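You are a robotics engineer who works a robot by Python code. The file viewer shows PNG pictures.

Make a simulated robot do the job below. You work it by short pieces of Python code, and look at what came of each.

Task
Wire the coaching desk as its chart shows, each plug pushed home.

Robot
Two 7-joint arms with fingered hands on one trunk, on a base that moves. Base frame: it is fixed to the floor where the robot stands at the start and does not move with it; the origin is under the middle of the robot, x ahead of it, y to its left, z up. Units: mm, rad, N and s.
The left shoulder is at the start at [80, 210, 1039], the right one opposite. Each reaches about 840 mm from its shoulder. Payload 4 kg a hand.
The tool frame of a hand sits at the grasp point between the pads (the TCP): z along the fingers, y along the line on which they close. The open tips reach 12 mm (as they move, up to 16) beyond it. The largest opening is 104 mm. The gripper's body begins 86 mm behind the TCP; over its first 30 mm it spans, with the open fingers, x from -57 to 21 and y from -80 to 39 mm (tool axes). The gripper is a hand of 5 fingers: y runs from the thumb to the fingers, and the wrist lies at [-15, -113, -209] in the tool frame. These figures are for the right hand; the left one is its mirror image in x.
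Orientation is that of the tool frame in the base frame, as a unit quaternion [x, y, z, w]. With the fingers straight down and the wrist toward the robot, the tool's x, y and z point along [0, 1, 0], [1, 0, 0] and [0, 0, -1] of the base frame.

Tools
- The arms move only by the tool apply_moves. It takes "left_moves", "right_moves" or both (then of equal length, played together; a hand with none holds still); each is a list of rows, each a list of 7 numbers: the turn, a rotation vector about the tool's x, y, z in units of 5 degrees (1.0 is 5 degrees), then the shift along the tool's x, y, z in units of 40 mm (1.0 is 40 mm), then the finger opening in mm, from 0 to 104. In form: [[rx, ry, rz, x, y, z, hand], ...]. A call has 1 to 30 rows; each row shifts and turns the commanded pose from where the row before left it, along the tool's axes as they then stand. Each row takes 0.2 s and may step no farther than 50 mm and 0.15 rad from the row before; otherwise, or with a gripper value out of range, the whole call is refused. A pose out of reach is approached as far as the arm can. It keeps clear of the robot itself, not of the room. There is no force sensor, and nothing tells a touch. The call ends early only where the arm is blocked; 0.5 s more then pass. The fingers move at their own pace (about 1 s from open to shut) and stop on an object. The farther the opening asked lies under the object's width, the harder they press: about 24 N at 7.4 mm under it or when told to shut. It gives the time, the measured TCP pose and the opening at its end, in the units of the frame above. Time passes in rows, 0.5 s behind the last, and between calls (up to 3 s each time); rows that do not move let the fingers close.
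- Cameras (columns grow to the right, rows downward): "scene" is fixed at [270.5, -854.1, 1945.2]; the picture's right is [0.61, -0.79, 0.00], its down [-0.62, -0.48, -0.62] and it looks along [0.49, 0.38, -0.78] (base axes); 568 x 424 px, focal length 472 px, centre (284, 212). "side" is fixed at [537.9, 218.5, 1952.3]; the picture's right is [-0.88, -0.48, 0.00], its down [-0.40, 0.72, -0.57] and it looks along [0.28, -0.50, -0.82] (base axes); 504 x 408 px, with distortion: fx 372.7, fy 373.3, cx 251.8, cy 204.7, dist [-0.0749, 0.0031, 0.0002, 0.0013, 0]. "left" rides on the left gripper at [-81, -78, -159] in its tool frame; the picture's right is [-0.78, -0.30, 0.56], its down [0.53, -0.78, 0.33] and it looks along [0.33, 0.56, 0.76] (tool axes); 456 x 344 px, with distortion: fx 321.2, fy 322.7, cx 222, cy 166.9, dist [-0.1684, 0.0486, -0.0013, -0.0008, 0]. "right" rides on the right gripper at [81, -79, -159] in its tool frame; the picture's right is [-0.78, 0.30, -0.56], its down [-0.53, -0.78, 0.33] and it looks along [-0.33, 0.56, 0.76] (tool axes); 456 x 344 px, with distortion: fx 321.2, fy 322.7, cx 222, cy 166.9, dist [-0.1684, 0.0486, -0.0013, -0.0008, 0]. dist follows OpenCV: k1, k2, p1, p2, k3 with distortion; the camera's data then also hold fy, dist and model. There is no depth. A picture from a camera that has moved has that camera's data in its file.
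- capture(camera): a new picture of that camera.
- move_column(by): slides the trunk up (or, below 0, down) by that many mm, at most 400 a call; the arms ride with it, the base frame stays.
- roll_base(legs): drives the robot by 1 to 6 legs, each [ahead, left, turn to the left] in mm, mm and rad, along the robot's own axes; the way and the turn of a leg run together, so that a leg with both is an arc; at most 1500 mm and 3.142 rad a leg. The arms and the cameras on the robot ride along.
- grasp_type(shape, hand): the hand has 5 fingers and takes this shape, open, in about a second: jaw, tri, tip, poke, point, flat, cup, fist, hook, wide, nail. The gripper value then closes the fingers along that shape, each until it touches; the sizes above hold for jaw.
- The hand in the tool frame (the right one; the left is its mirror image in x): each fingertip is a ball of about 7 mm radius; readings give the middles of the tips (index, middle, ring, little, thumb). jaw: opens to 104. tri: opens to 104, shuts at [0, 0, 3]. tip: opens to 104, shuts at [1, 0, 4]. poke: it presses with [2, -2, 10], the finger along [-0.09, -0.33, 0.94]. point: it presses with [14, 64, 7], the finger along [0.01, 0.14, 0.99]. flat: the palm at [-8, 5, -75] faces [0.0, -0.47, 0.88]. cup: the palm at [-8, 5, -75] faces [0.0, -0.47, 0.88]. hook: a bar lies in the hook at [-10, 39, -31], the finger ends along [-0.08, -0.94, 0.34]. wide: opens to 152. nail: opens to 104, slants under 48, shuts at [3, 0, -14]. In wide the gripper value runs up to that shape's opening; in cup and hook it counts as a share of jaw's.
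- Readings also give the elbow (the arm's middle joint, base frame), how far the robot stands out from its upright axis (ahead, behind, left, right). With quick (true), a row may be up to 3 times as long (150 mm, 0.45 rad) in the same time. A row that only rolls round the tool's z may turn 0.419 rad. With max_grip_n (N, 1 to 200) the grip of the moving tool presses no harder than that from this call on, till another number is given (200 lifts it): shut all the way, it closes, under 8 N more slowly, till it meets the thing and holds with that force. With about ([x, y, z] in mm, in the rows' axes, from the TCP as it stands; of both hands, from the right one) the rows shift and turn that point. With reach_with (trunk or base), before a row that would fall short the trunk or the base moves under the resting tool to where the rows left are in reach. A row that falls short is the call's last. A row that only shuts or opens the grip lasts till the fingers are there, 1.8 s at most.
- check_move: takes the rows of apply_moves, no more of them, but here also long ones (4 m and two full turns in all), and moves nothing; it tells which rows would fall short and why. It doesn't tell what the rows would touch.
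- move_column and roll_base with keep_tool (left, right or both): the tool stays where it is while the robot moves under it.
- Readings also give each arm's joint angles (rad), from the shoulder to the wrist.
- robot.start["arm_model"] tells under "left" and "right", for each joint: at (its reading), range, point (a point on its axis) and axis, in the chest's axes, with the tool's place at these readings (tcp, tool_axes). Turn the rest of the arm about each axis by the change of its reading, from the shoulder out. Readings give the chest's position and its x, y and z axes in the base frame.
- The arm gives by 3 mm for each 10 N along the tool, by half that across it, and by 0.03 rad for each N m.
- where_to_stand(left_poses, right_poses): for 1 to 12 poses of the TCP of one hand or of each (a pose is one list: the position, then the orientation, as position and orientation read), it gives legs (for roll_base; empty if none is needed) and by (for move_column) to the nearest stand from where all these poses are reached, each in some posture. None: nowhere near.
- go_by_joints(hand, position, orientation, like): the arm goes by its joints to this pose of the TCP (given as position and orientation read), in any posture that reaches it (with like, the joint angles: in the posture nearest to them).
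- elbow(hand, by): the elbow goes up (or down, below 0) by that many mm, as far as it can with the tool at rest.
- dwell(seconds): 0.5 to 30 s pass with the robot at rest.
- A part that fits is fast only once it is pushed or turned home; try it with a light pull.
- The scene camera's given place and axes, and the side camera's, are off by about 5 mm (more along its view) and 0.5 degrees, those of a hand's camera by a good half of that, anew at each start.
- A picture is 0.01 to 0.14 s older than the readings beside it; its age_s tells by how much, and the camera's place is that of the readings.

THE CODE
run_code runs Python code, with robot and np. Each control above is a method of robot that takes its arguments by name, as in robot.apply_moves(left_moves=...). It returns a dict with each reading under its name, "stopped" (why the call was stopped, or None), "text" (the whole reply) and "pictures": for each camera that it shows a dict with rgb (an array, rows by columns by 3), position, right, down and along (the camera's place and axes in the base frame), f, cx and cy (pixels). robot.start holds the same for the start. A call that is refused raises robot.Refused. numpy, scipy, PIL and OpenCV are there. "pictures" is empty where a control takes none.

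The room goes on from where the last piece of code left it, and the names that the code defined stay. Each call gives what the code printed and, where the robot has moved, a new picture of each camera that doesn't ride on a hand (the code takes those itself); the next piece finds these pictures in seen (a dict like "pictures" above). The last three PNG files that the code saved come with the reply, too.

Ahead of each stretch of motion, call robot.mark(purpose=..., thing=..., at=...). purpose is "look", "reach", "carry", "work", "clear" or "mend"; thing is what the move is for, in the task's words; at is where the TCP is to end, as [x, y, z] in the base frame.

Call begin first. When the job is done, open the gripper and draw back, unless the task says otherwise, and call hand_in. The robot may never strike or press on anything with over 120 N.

Request:
begin()

```text
The code runs in /workdir/runs/start0.
time_s: 0.0
left_position: [502.9, -44.2, 1132.0]
left_orientation: [0.707, 0.707, 0.0, -0.001]
left_opening: 103.7
left_shape: jaw
left_fingertips: [[-5.3, 57.9, 2.7], [10.5, 58.4, 4.6], [28.2, 59.2, 0.3], [43.1, 57.1, -19.0], [-0.1, -59.2, 2.1]]
left_joint angles: [-0.908, 1.738, 0.391, 1.091, -1.004, -2.014, 0.047]
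left_elbow: [257.9, -29.3, 1068.6]
right_position: [332.9, -433.7, 1066.4]
right_orientation: [0.707, 0.707, 0.0, -0.001]
right_opening: 103.5
right_shape: jaw
right_fingertips: [[6.0, 58.3, 2.8], [-11.0, 59.5, 3.8], [-27.8, 59.6, 0.5], [-43.0, 57.8, -18.8], [0.1, -58.8, 1.9]]
right_joint angles: [1.529, 1.548, -0.485, 1.719, 1.592, -2.012, 0.162]
right_elbow: [79.4, -511.8, 1014.9]
trunk travel left (down, up): [-414.0, 426.0]
robot x, y, heading: [2.6, -2.8, 0.004]
stands out: [580.0, 270.0, 298.0, 566.0]
chest position: [2.1, -2.9, 1039.3]
chest axes: [[1.0, 0.0, -0.002], [0.0, 1.0, 0.002], [0.002, -0.002, 1.0]]
at 0 s; pictures: scene, side
```

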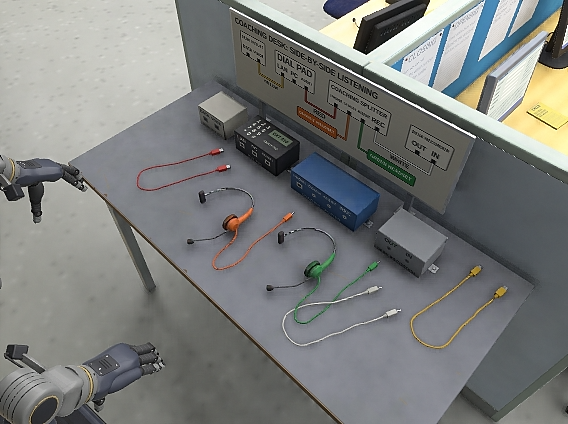

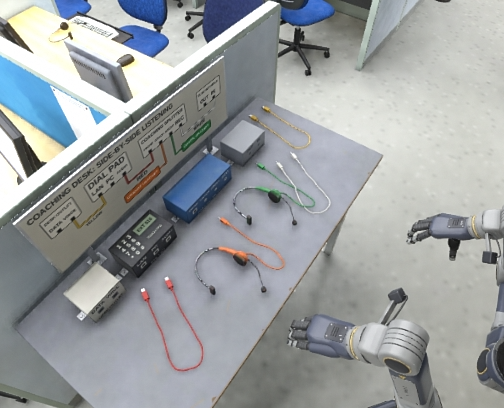

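```python
from PIL import Image
import cv2
print(robot.start.keys())
print(robot.start['arm_model'])
pics=robot.start['pictures']
for k,v in pics.items():
    print(k,{a:(b if a!='rgb' else b.shape) for a,b in v.items()})
def save(img,name,s=1,box=None):
    im=Image.fromarray(img)
    if box: im=im.crop(box)
    im=im.resize((int(im.width*s),int(im.height*s)),Image.BICUBIC)
    im.save(name)
save(pics['scene']['rgb'],'a.png',4,(190,0,490,290))
L=robot.capture(camera='left');R=robot.capture(camera='right')
print(L.keys())
save(np.hstack([L['pictures']['left']['rgb'],R['pictures']['right']['rgb']]),'b.png',2)
save(pics['side']['rgb'],'c.png',4,(0,50,300,350))
```

```text
dict_keys(['stopped', 'text', 'time_s', 'left_position', 'left_orientation', 'left_opening', 'left_shape', 'left_fingertips', 'left_joint angles', 'left_elbow', 'right_position', 'right_orientation', 'right_opening', 'right_shape', 'right_fingertips', 'right_joint angles', 'right_elbow', 'trunk travel left (down, up)', 'robot x, y, heading', 'stands out', 'chest position', 'chest axes', 'pictures', 'arm_model'])
{'left': {'at': [-0.90687, 1.73835, 0.3913, 1.09135, -1.00339, -2.01341, 0.0473], 'range': [[-1.8675, 1.8675], [-1.15192, 2.16421], [-2.56563, 2.56563], [0.03491, 2.56563], [-2.86234, 2.86234], [-2.00713, 2.00713], [-3.00197, 3.00197]], 'point': [[77.8, 212.3, 69.8], [77.9, 212.1, -0.2], [132.6, 142.3, 15.1], [256.0, -27.9, 32.5], [291.3, -14.7, 123.0], [385.3, -22.9, 303.9], [427.6, -23.0, 248.1]], 'axis': [[-0.002, 0.002, 1.0], [-0.7876, -0.6162, -0.0003], [-0.6072, 0.7762, -0.1696], [-0.7681, -0.5187, 0.3755], [-0.4606, 0.0402, -0.8867], [-0.0376, -0.999, -0.0257], [-0.6041, 0.0023, 0.7969]], 'slides': [False, False, False, False, False, False, False], 'tcp': [499.4, -38.5, 95.0], 'tool_axes':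 [[0.0, 1.0, -0.0029], [1.0, 0.0001, 0.0029], [0.0029, -0.0029, -1.0]]}, 'right': {'at': [1.52856, 1.54793, -0.4845, 1.71967, 1.59174, -2.01202, 0.16284], 'range': [[-1.8675, 1.8675], [-1.15192, 2.16421], [-2.56563, 2.56563], [0.03491, 2.56563], [-2.86234, 2.86234], [-2.00713, 2.00713], [-3.00197, 3.00197]], 'point': [[77.8, -207.7, 70.7], [77.9, -207.9, 0.7], [81.7, -297.8, -1.2], [81.3, -507.6, -23.3], [122.6, -473.5, 58.9], [215.0, -443.0, 238.2], [257.3, -443.2, 182.4]], 'axis': [[0.002, -0.002, -1.0], [-0.9991, -0.0422, -0.0019], [0.0422, -0.9989, -0.0208], [-0.8846, -0.0471, 0.464], [0.4531, 0.1493, 0.8789], [0.1292, -0.9865, 0.101], [0.6041, -0.0025, -0.7969]], 'slides': [False, False, False, False, False, False, False], 'tcp': [329.1, -428.7, 29.2], 'tool_axes': [[0.0001, 1.0, -0.0031], [1.0, -0.0001, 0.0029], [0.0029, -0.0031, -1.0]]}}
scene {'position': array([ 270.5, -854.1, 1945.2]), 'right': array([ 0.61  , -0.7924,  0.    ]), 'down': array([-0.6201, -0.4773, -0.6227]), 'along': array([ 0.4934,  0.3798, -0.7825]), 'f': 472.3, 'cx': 284.0, 'cy': 212.0, 'age_s': 0.055, 'rgb': (424, 568, 3)}
right {'position': array([ 255.2, -350.8, 1224.7]), 'right': array([ 0.2959, -0.7769,  0.5558]), 'down': array([-0.7775, -0.5339, -0.3323]), 'along': array([ 0.555 , -0.3338, -0.762 ]), 'f': 321.2, 'cx': 222.0, 'cy': 166.9, 'fy': 322.7, 'dist': array([-0.1684,  0.0486, -0.0013, -0.0008,  0.    ]), 'model': 'radial', 'age_s': 0.03, 'rgb': (344, 456, 3)}
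left {'position': array([ 424.6, -125.4, 1291.5]), 'right': array([-0.2963, -0.7764, -0.5563]), 'down': array([-0.7772,  0.5346, -0.3318]), 'along': array([ 0.555 ,  0.3341, -0.7618]), 'f': 321.2, 'cx': 222.0, 'cy': 166.9, 'fy': 322.7, 'dist': array([-0.1684,  0.0486, -0.0013, -0.0008,  0.    ]), 'model': 'radial', 'age_s': 0.027, 'rgb': (344, 456, 3)}
side {'position': array([ 537.9,  218.5, 1952.3]), 'right': array([-0.8758, -0.4826,  0.    ]), 'down': array([-0.3967,  0.7198, -0.5697]), 'along': array([ 0.275 , -0.4989, -0.8219]), 'f': 372.7, 'cx': 251.8, 'cy': 204.7, 'fy': 373.3, 'dist': array([-0.0749,  0.0031,  0.0002,  0.0013,  0.    ]), 'model': 'radial', 'age_s': 0.025, 'rgb': (408, 504, 3)}
dict_keys(['stopped', 'text', 'taken', 'pictures'])
at 0 s; pictures: a.png, b.png, c.png
```

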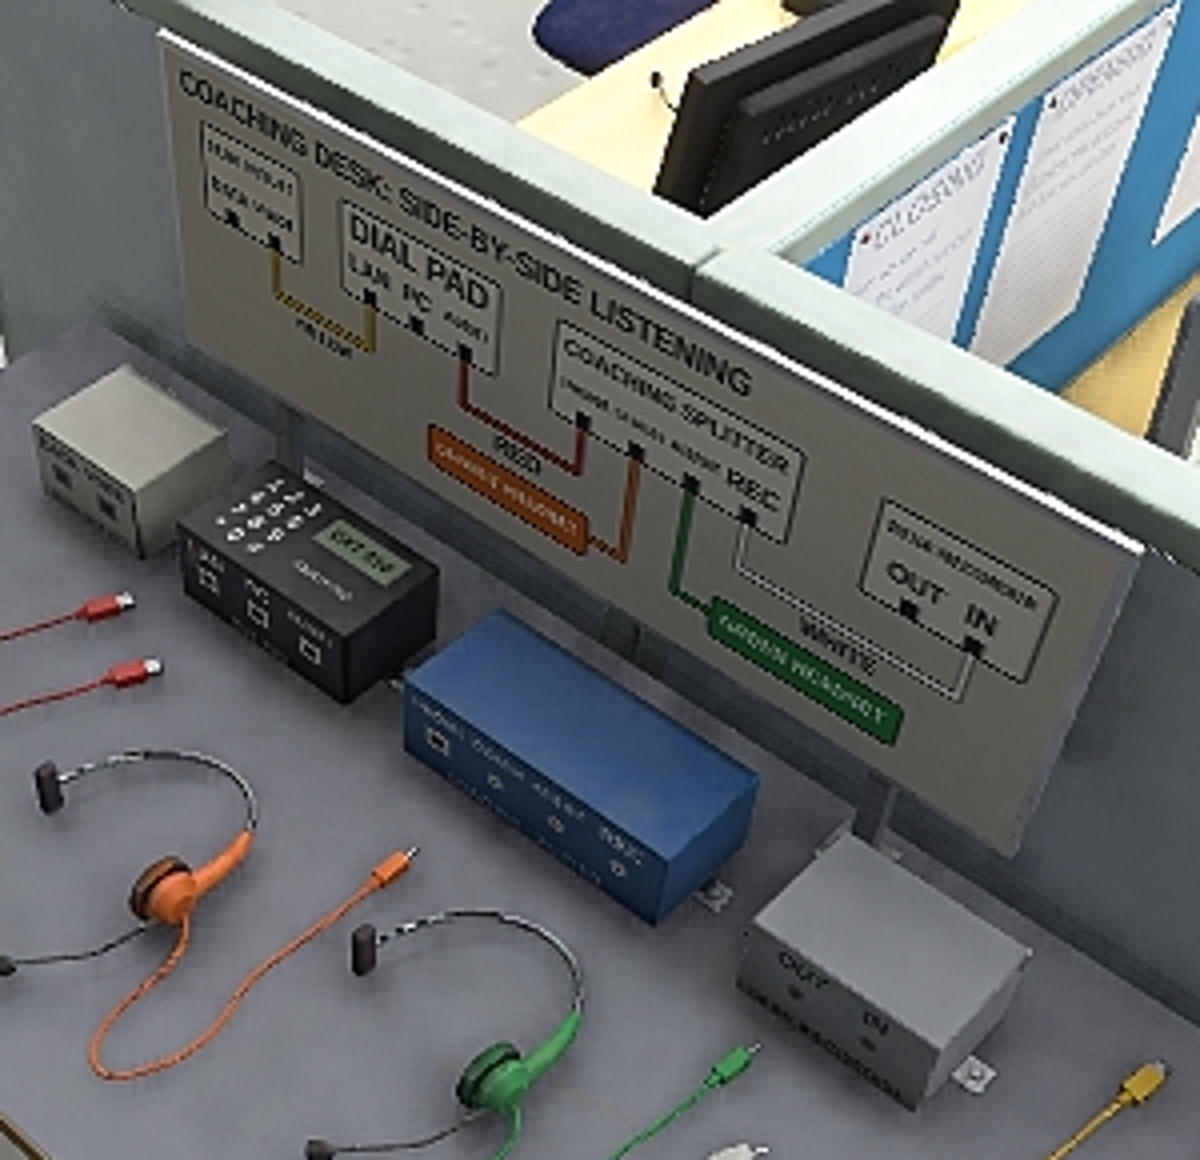

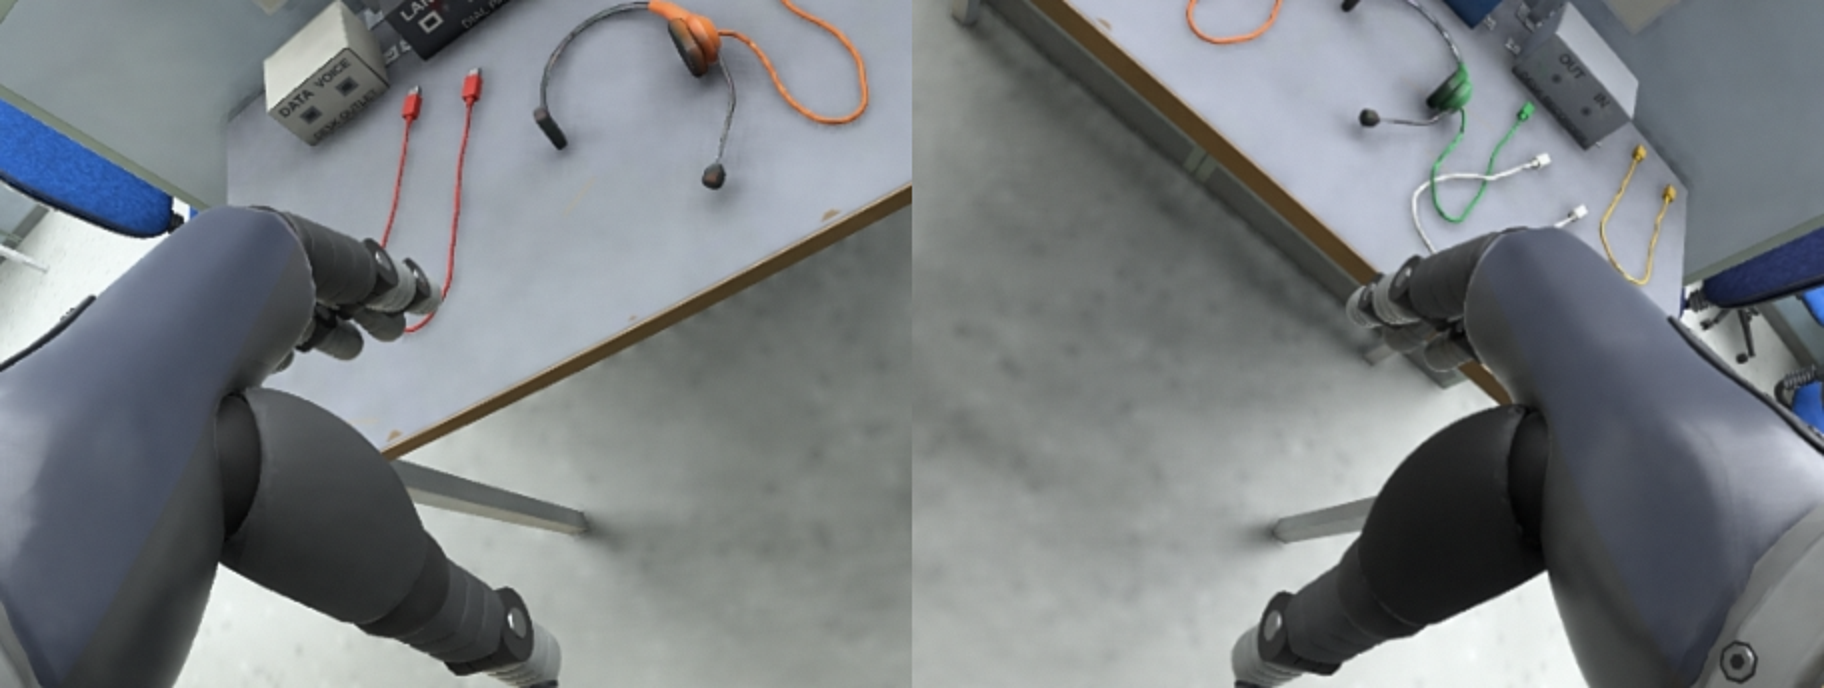

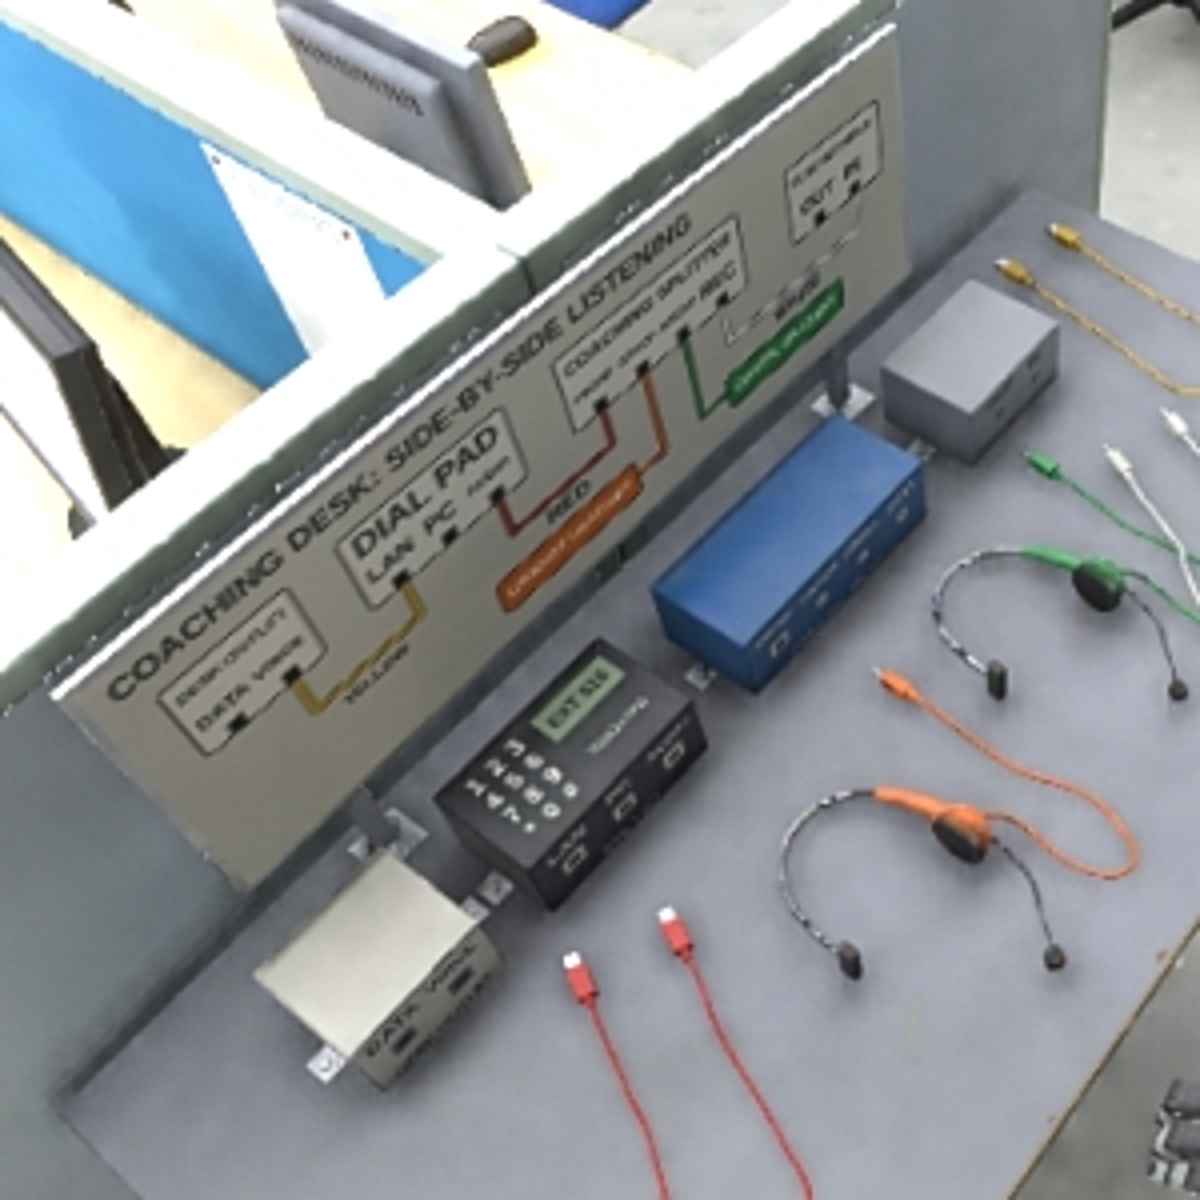

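```python
from scipy.spatial.transform import Rotation as Rot
from PIL import ImageDraw
np.set_printoptions(precision=2,suppress=True,linewidth=160)
def KD(c):
    K=np.array([[c['f'],0,c['cx']],[0,c.get('fy',c['f']),c['cy']],[0,0,1.]])
    D=np.array(c.get('dist',np.zeros(5)),float)
    return K,D
def camR(c):
    M=np.array([c['right'],c['down'],c['along']]).T
    u,s,vt=np.linalg.svd(M);return u@vt
def ray(c,uv):
    K,D=KD(c)
    p=cv2.undistortPointsIter(np.array([[uv]],float),K,D,None,None,(3,50,1e-9))[0,0]
    d=camR(c)@np.array([p[0],p[1],1.]);return np.array(c['position'],float),d/np.linalg.norm(d)
def proj(c,P):
    K,D=KD(c);P=np.atleast_2d(np.array(P,float))
    q=(P-c['position'])@camR(c)
    return cv2.projectPoints(q.reshape(-1,1,3),np.zeros(3),np.zeros(3),K,D)[0].reshape(-1,2)
def onz(c,uv,z):
    o,d=ray(c,uv);return o+d*(z-o[2])/d[2]
def tri(obs):
    A=np.zeros((3,3));b=np.zeros(3);rs=[]
    for c,uv in obs:
        o,d=ray(c,uv);M=np.eye(3)-np.outer(d,d);A+=M;b+=M@o;rs.append((o,M))
    P=np.linalg.solve(A,b)
    return P,[round(float(np.linalg.norm(M@(P-o))),1) for o,M in rs]
def zoom(c,box,s,name=None,grid=10,pts=None,gam=1.0):
    img=c['rgb'] if isinstance(c,dict) else c
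    if gam!=1: img=(255*(img/255.)**gam).astype(np.uint8)
    x0,y0,x1,y1=box
    im=Image.fromarray(img).crop(box).resize(((x1-x0)*s,(y1-y0)*s),Image.BICUBIC)
    d=ImageDraw.Draw(im)
    if grid:
        for x in range(-(-x0//grid)*grid,x1,grid):
            X=(x-x0+.5)*s;d.line([(X,0),(X,7)],fill=(255,255,0));d.text((X+2,7),str(x),fill=(255,255,0))
            for y in range(-(-y0//grid)*grid,y1,grid):
                Y=(y-y0+.5)*s;d.point([(X,Y),(X+1,Y),(X-1,Y),(X,Y+1),(X,Y-1)],fill=(0,255,255))
        for y in range(-(-y0//grid)*grid,y1,grid):
            Y=(y-y0+.5)*s;d.line([(0,Y),(7,Y)],fill=(255,255,0));d.text((9,Y-5),str(y),fill=(255,255,0))
    if pts is not None:
        for p in pts:
            X=(p[0]-x0+.5)*s;Y=(p[1]-y0+.5)*s
            d.ellipse([X-2,Y-2,X+2,Y+2],outline=(255,0,255))
    if name: im.save(name)
    return im
S0=pics['scene'];D0=pics['side'];L0=L['pictures']['left'];R0=R['pictures']['right']
zoom(S0,(190,80,340,210),8,'a.png',gam=.8)
zoom(S0,(280,140,460,300),7,'b.png',gam=.8)
zoom(D0,(50,200,200,340),8,'c.png',gam=.8)
```

```text
at 0 s; pictures: a.png, b.png, c.png
```

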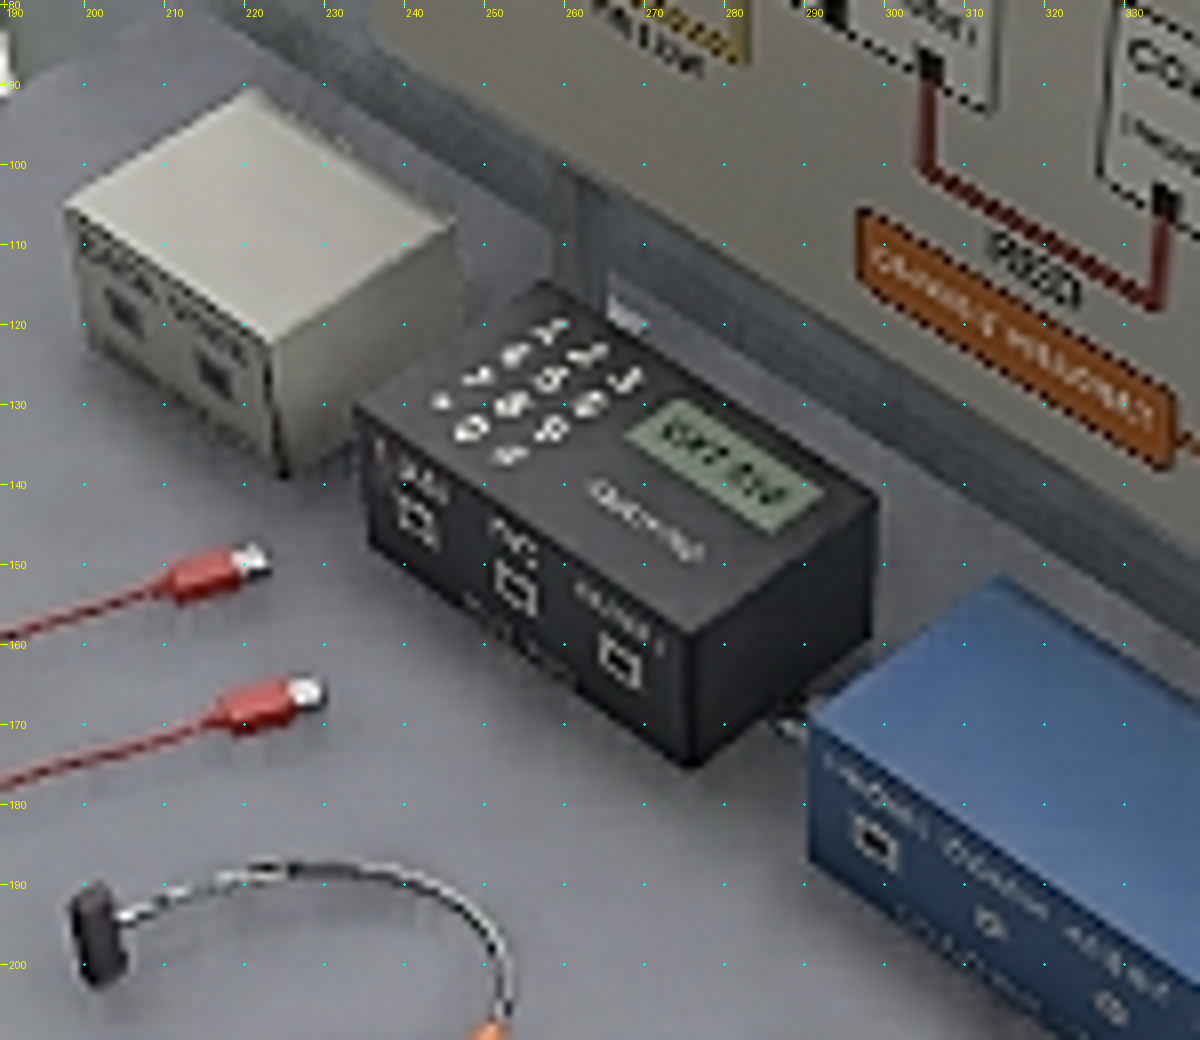

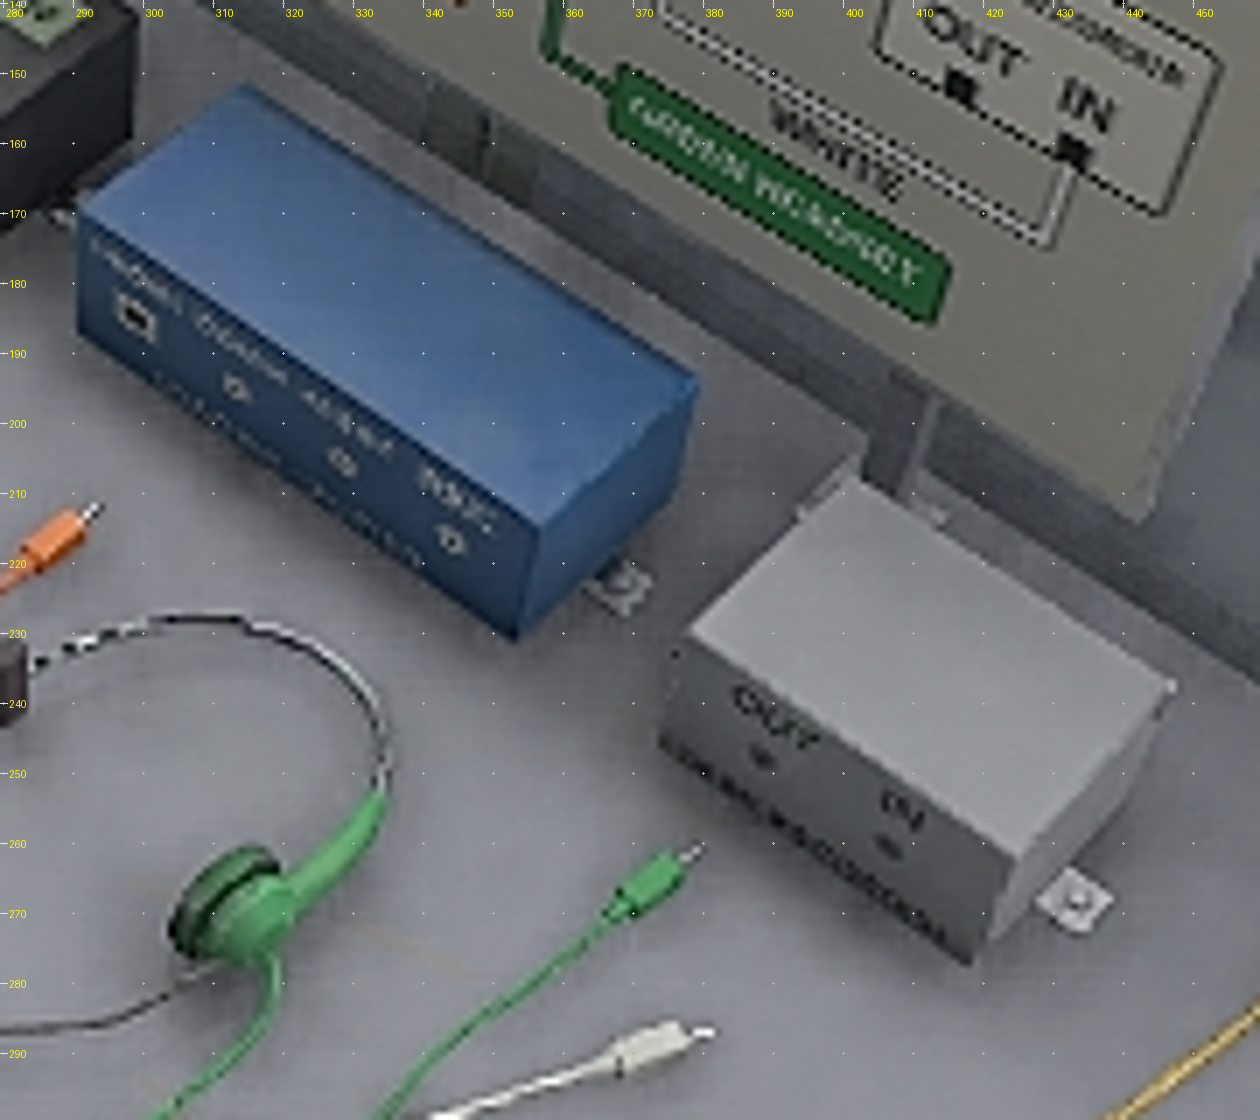

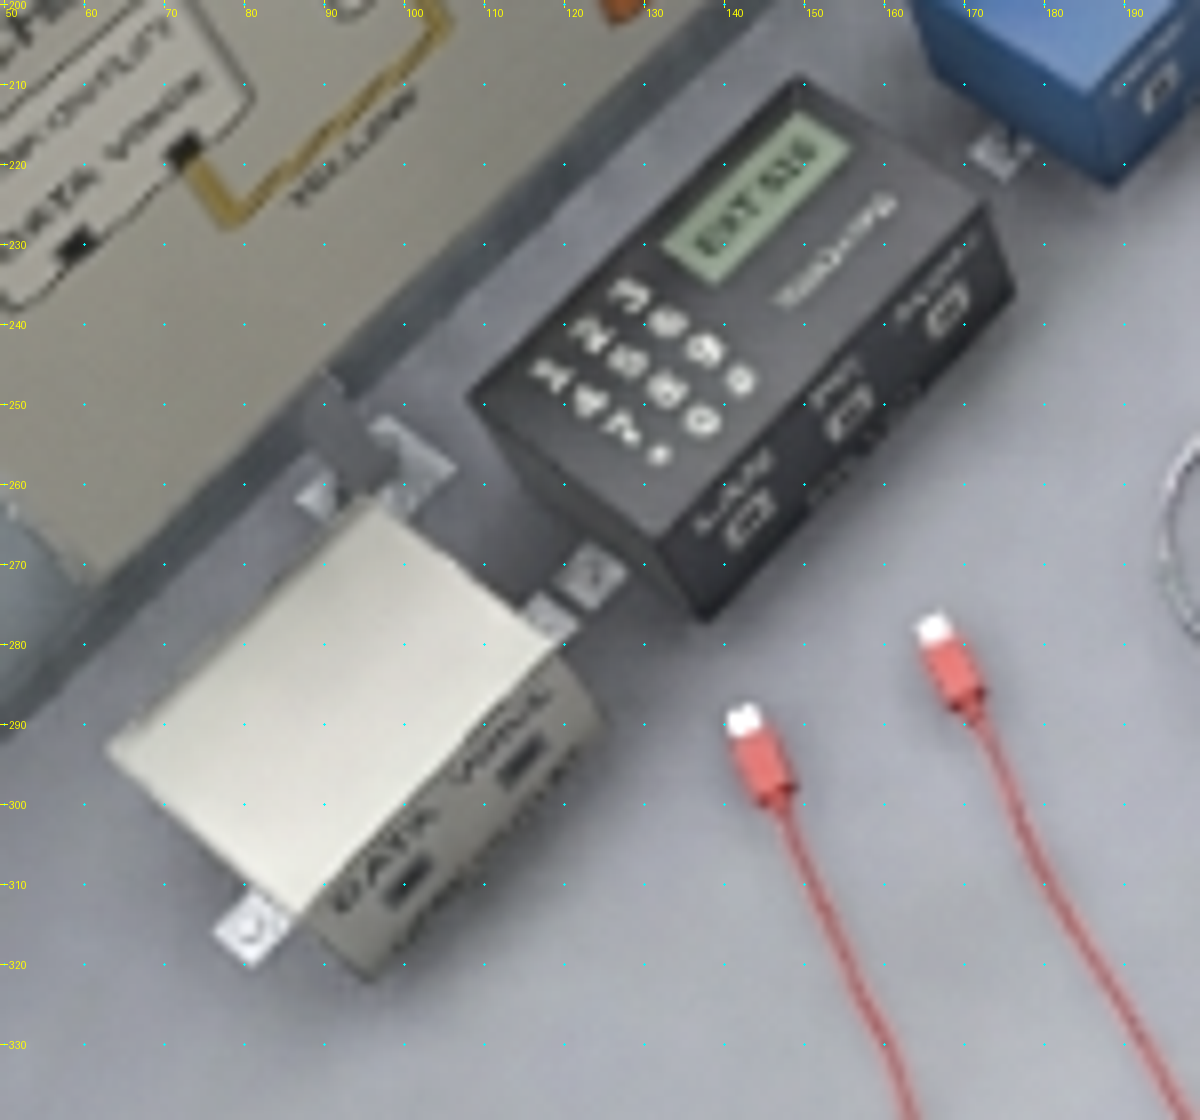

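```python
zoom(D0,(150,95,340,235),7,'a.png',gam=.8)
zoom(L0,(120,0,300,110),7,'b.png',gam=.8)
zoom(R0,(220,0,400,150),7,'c.png',gam=.8)
```

```text
at 0 s; pictures: a.png, b.png, c.png
```

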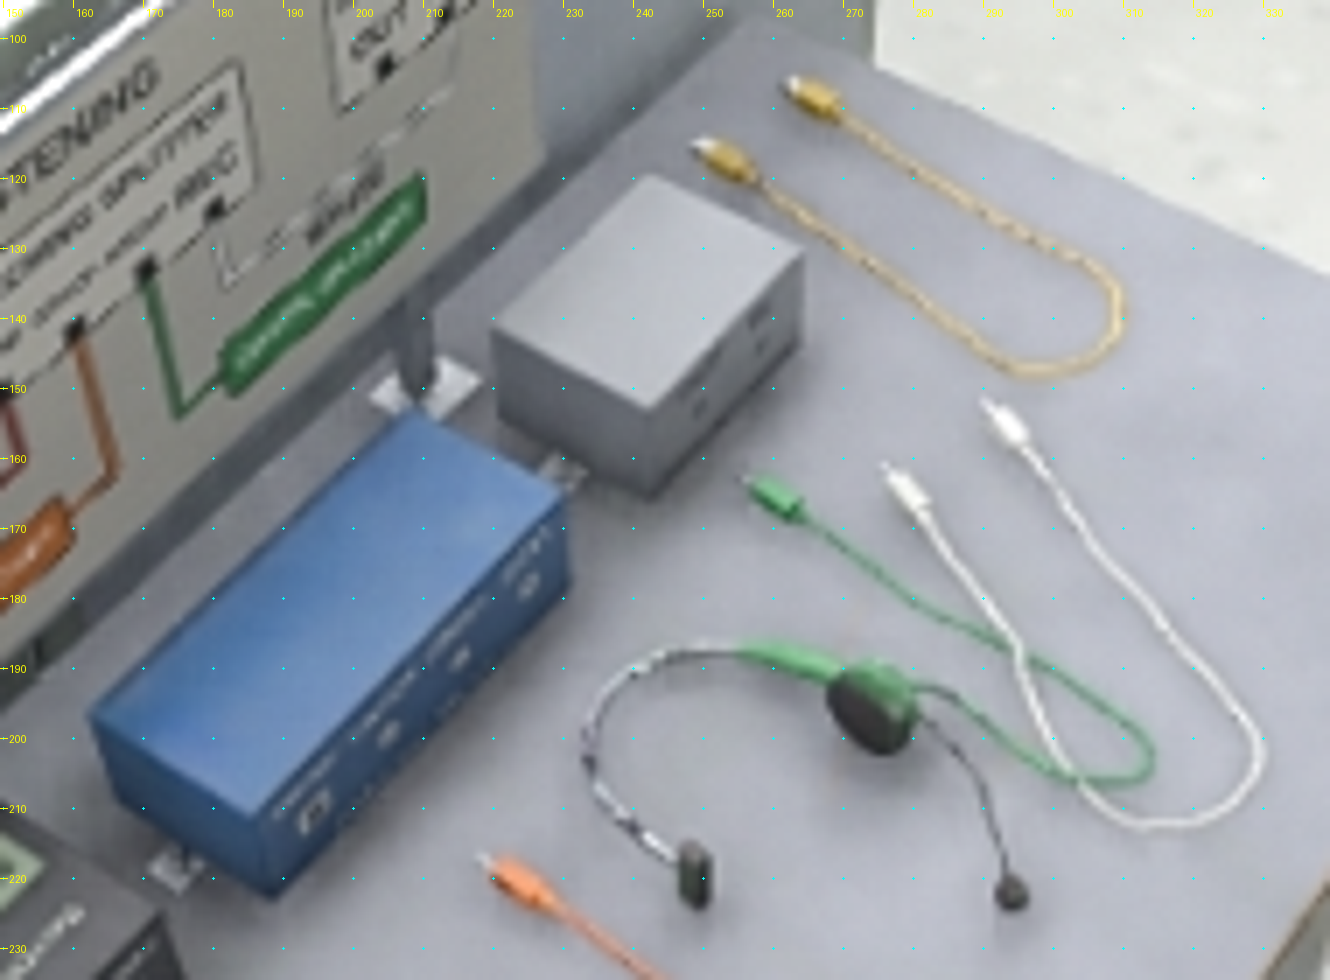

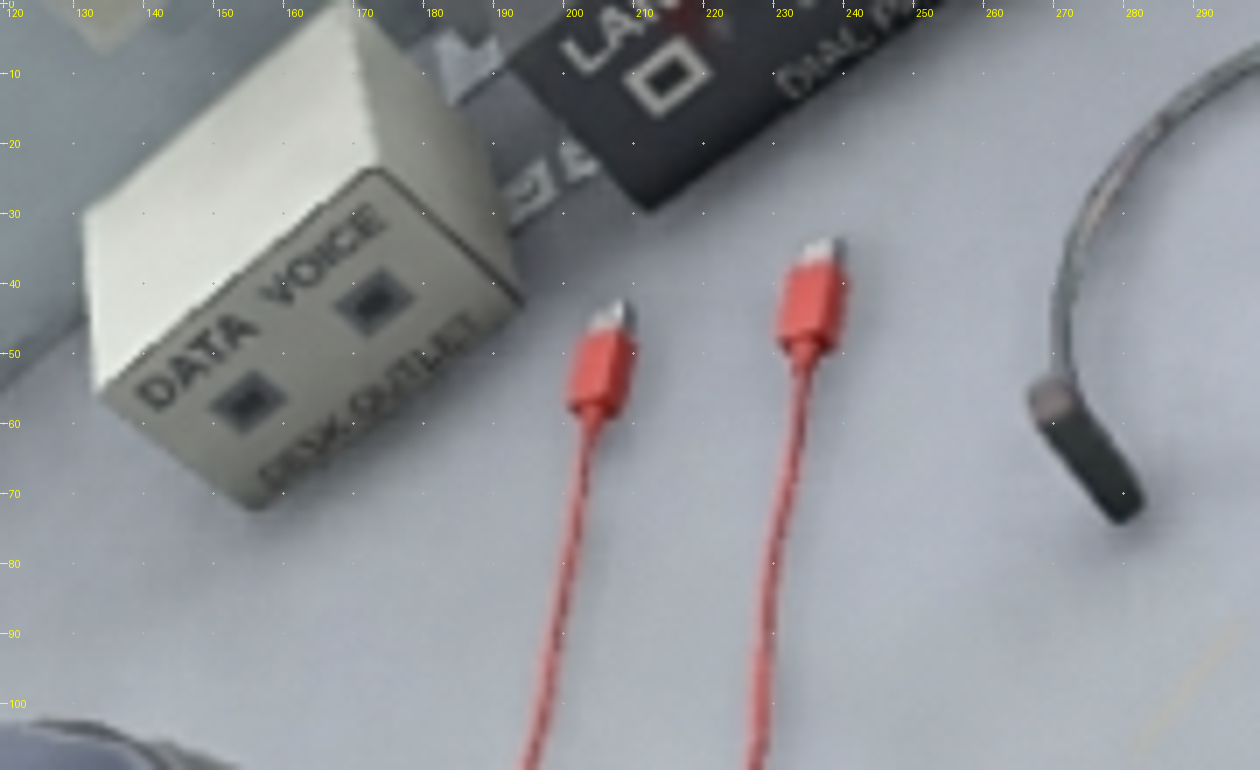

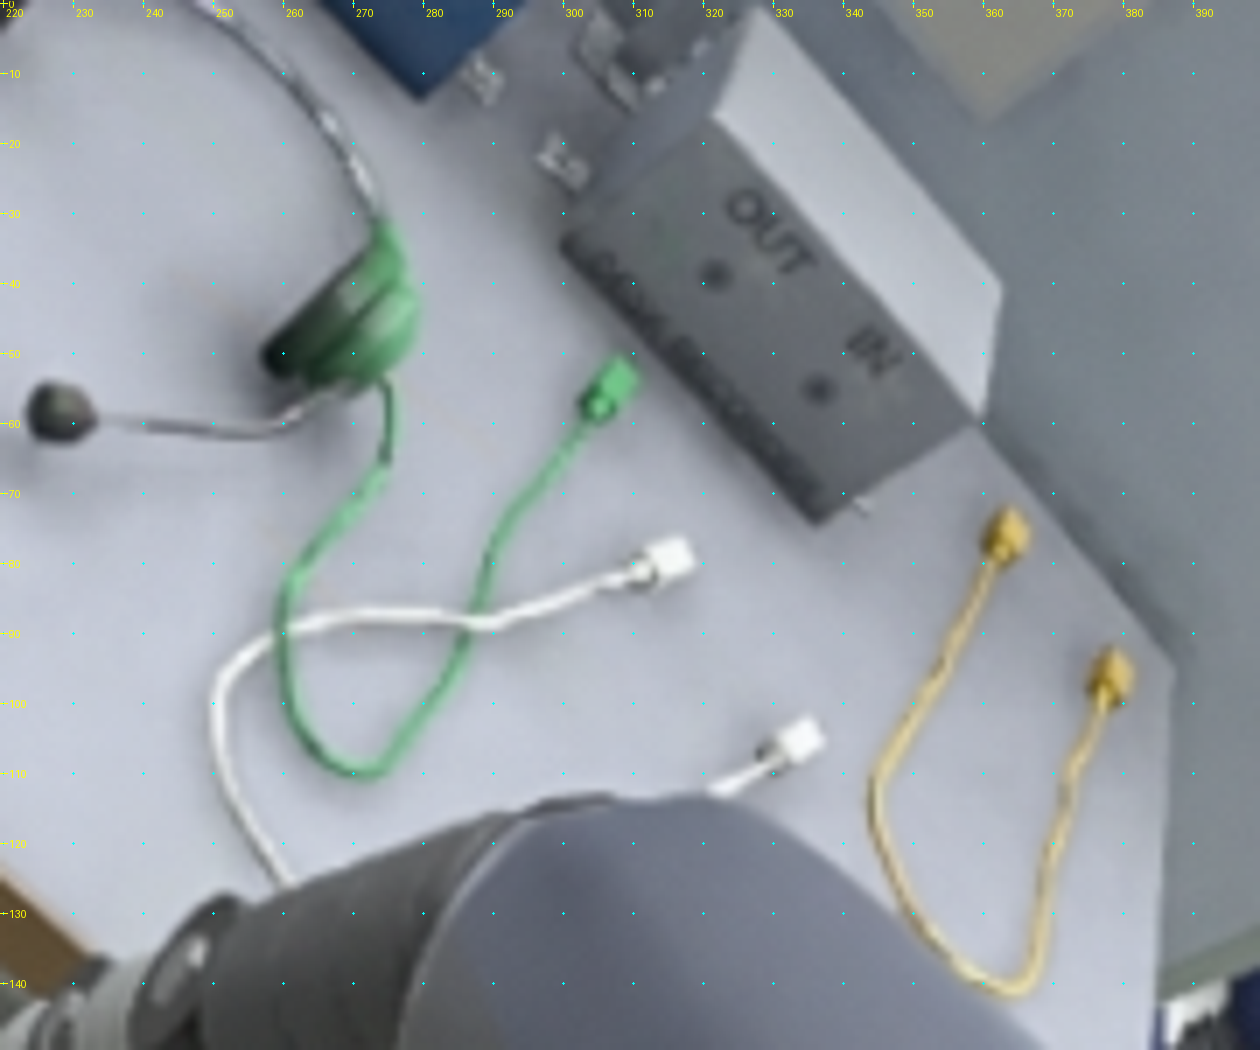

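```python
zoom(S0,(340,240,540,370),6,'a.png',gam=.8)
zoom(S0,(60,120,320,320),5,'b.png',gam=.8,grid=20)
zoom(D0,(130,150,400,408),4,'c.png',gam=.8,grid=20)
```

```text
at 0 s; pictures: a.png, b.png, c.png
```

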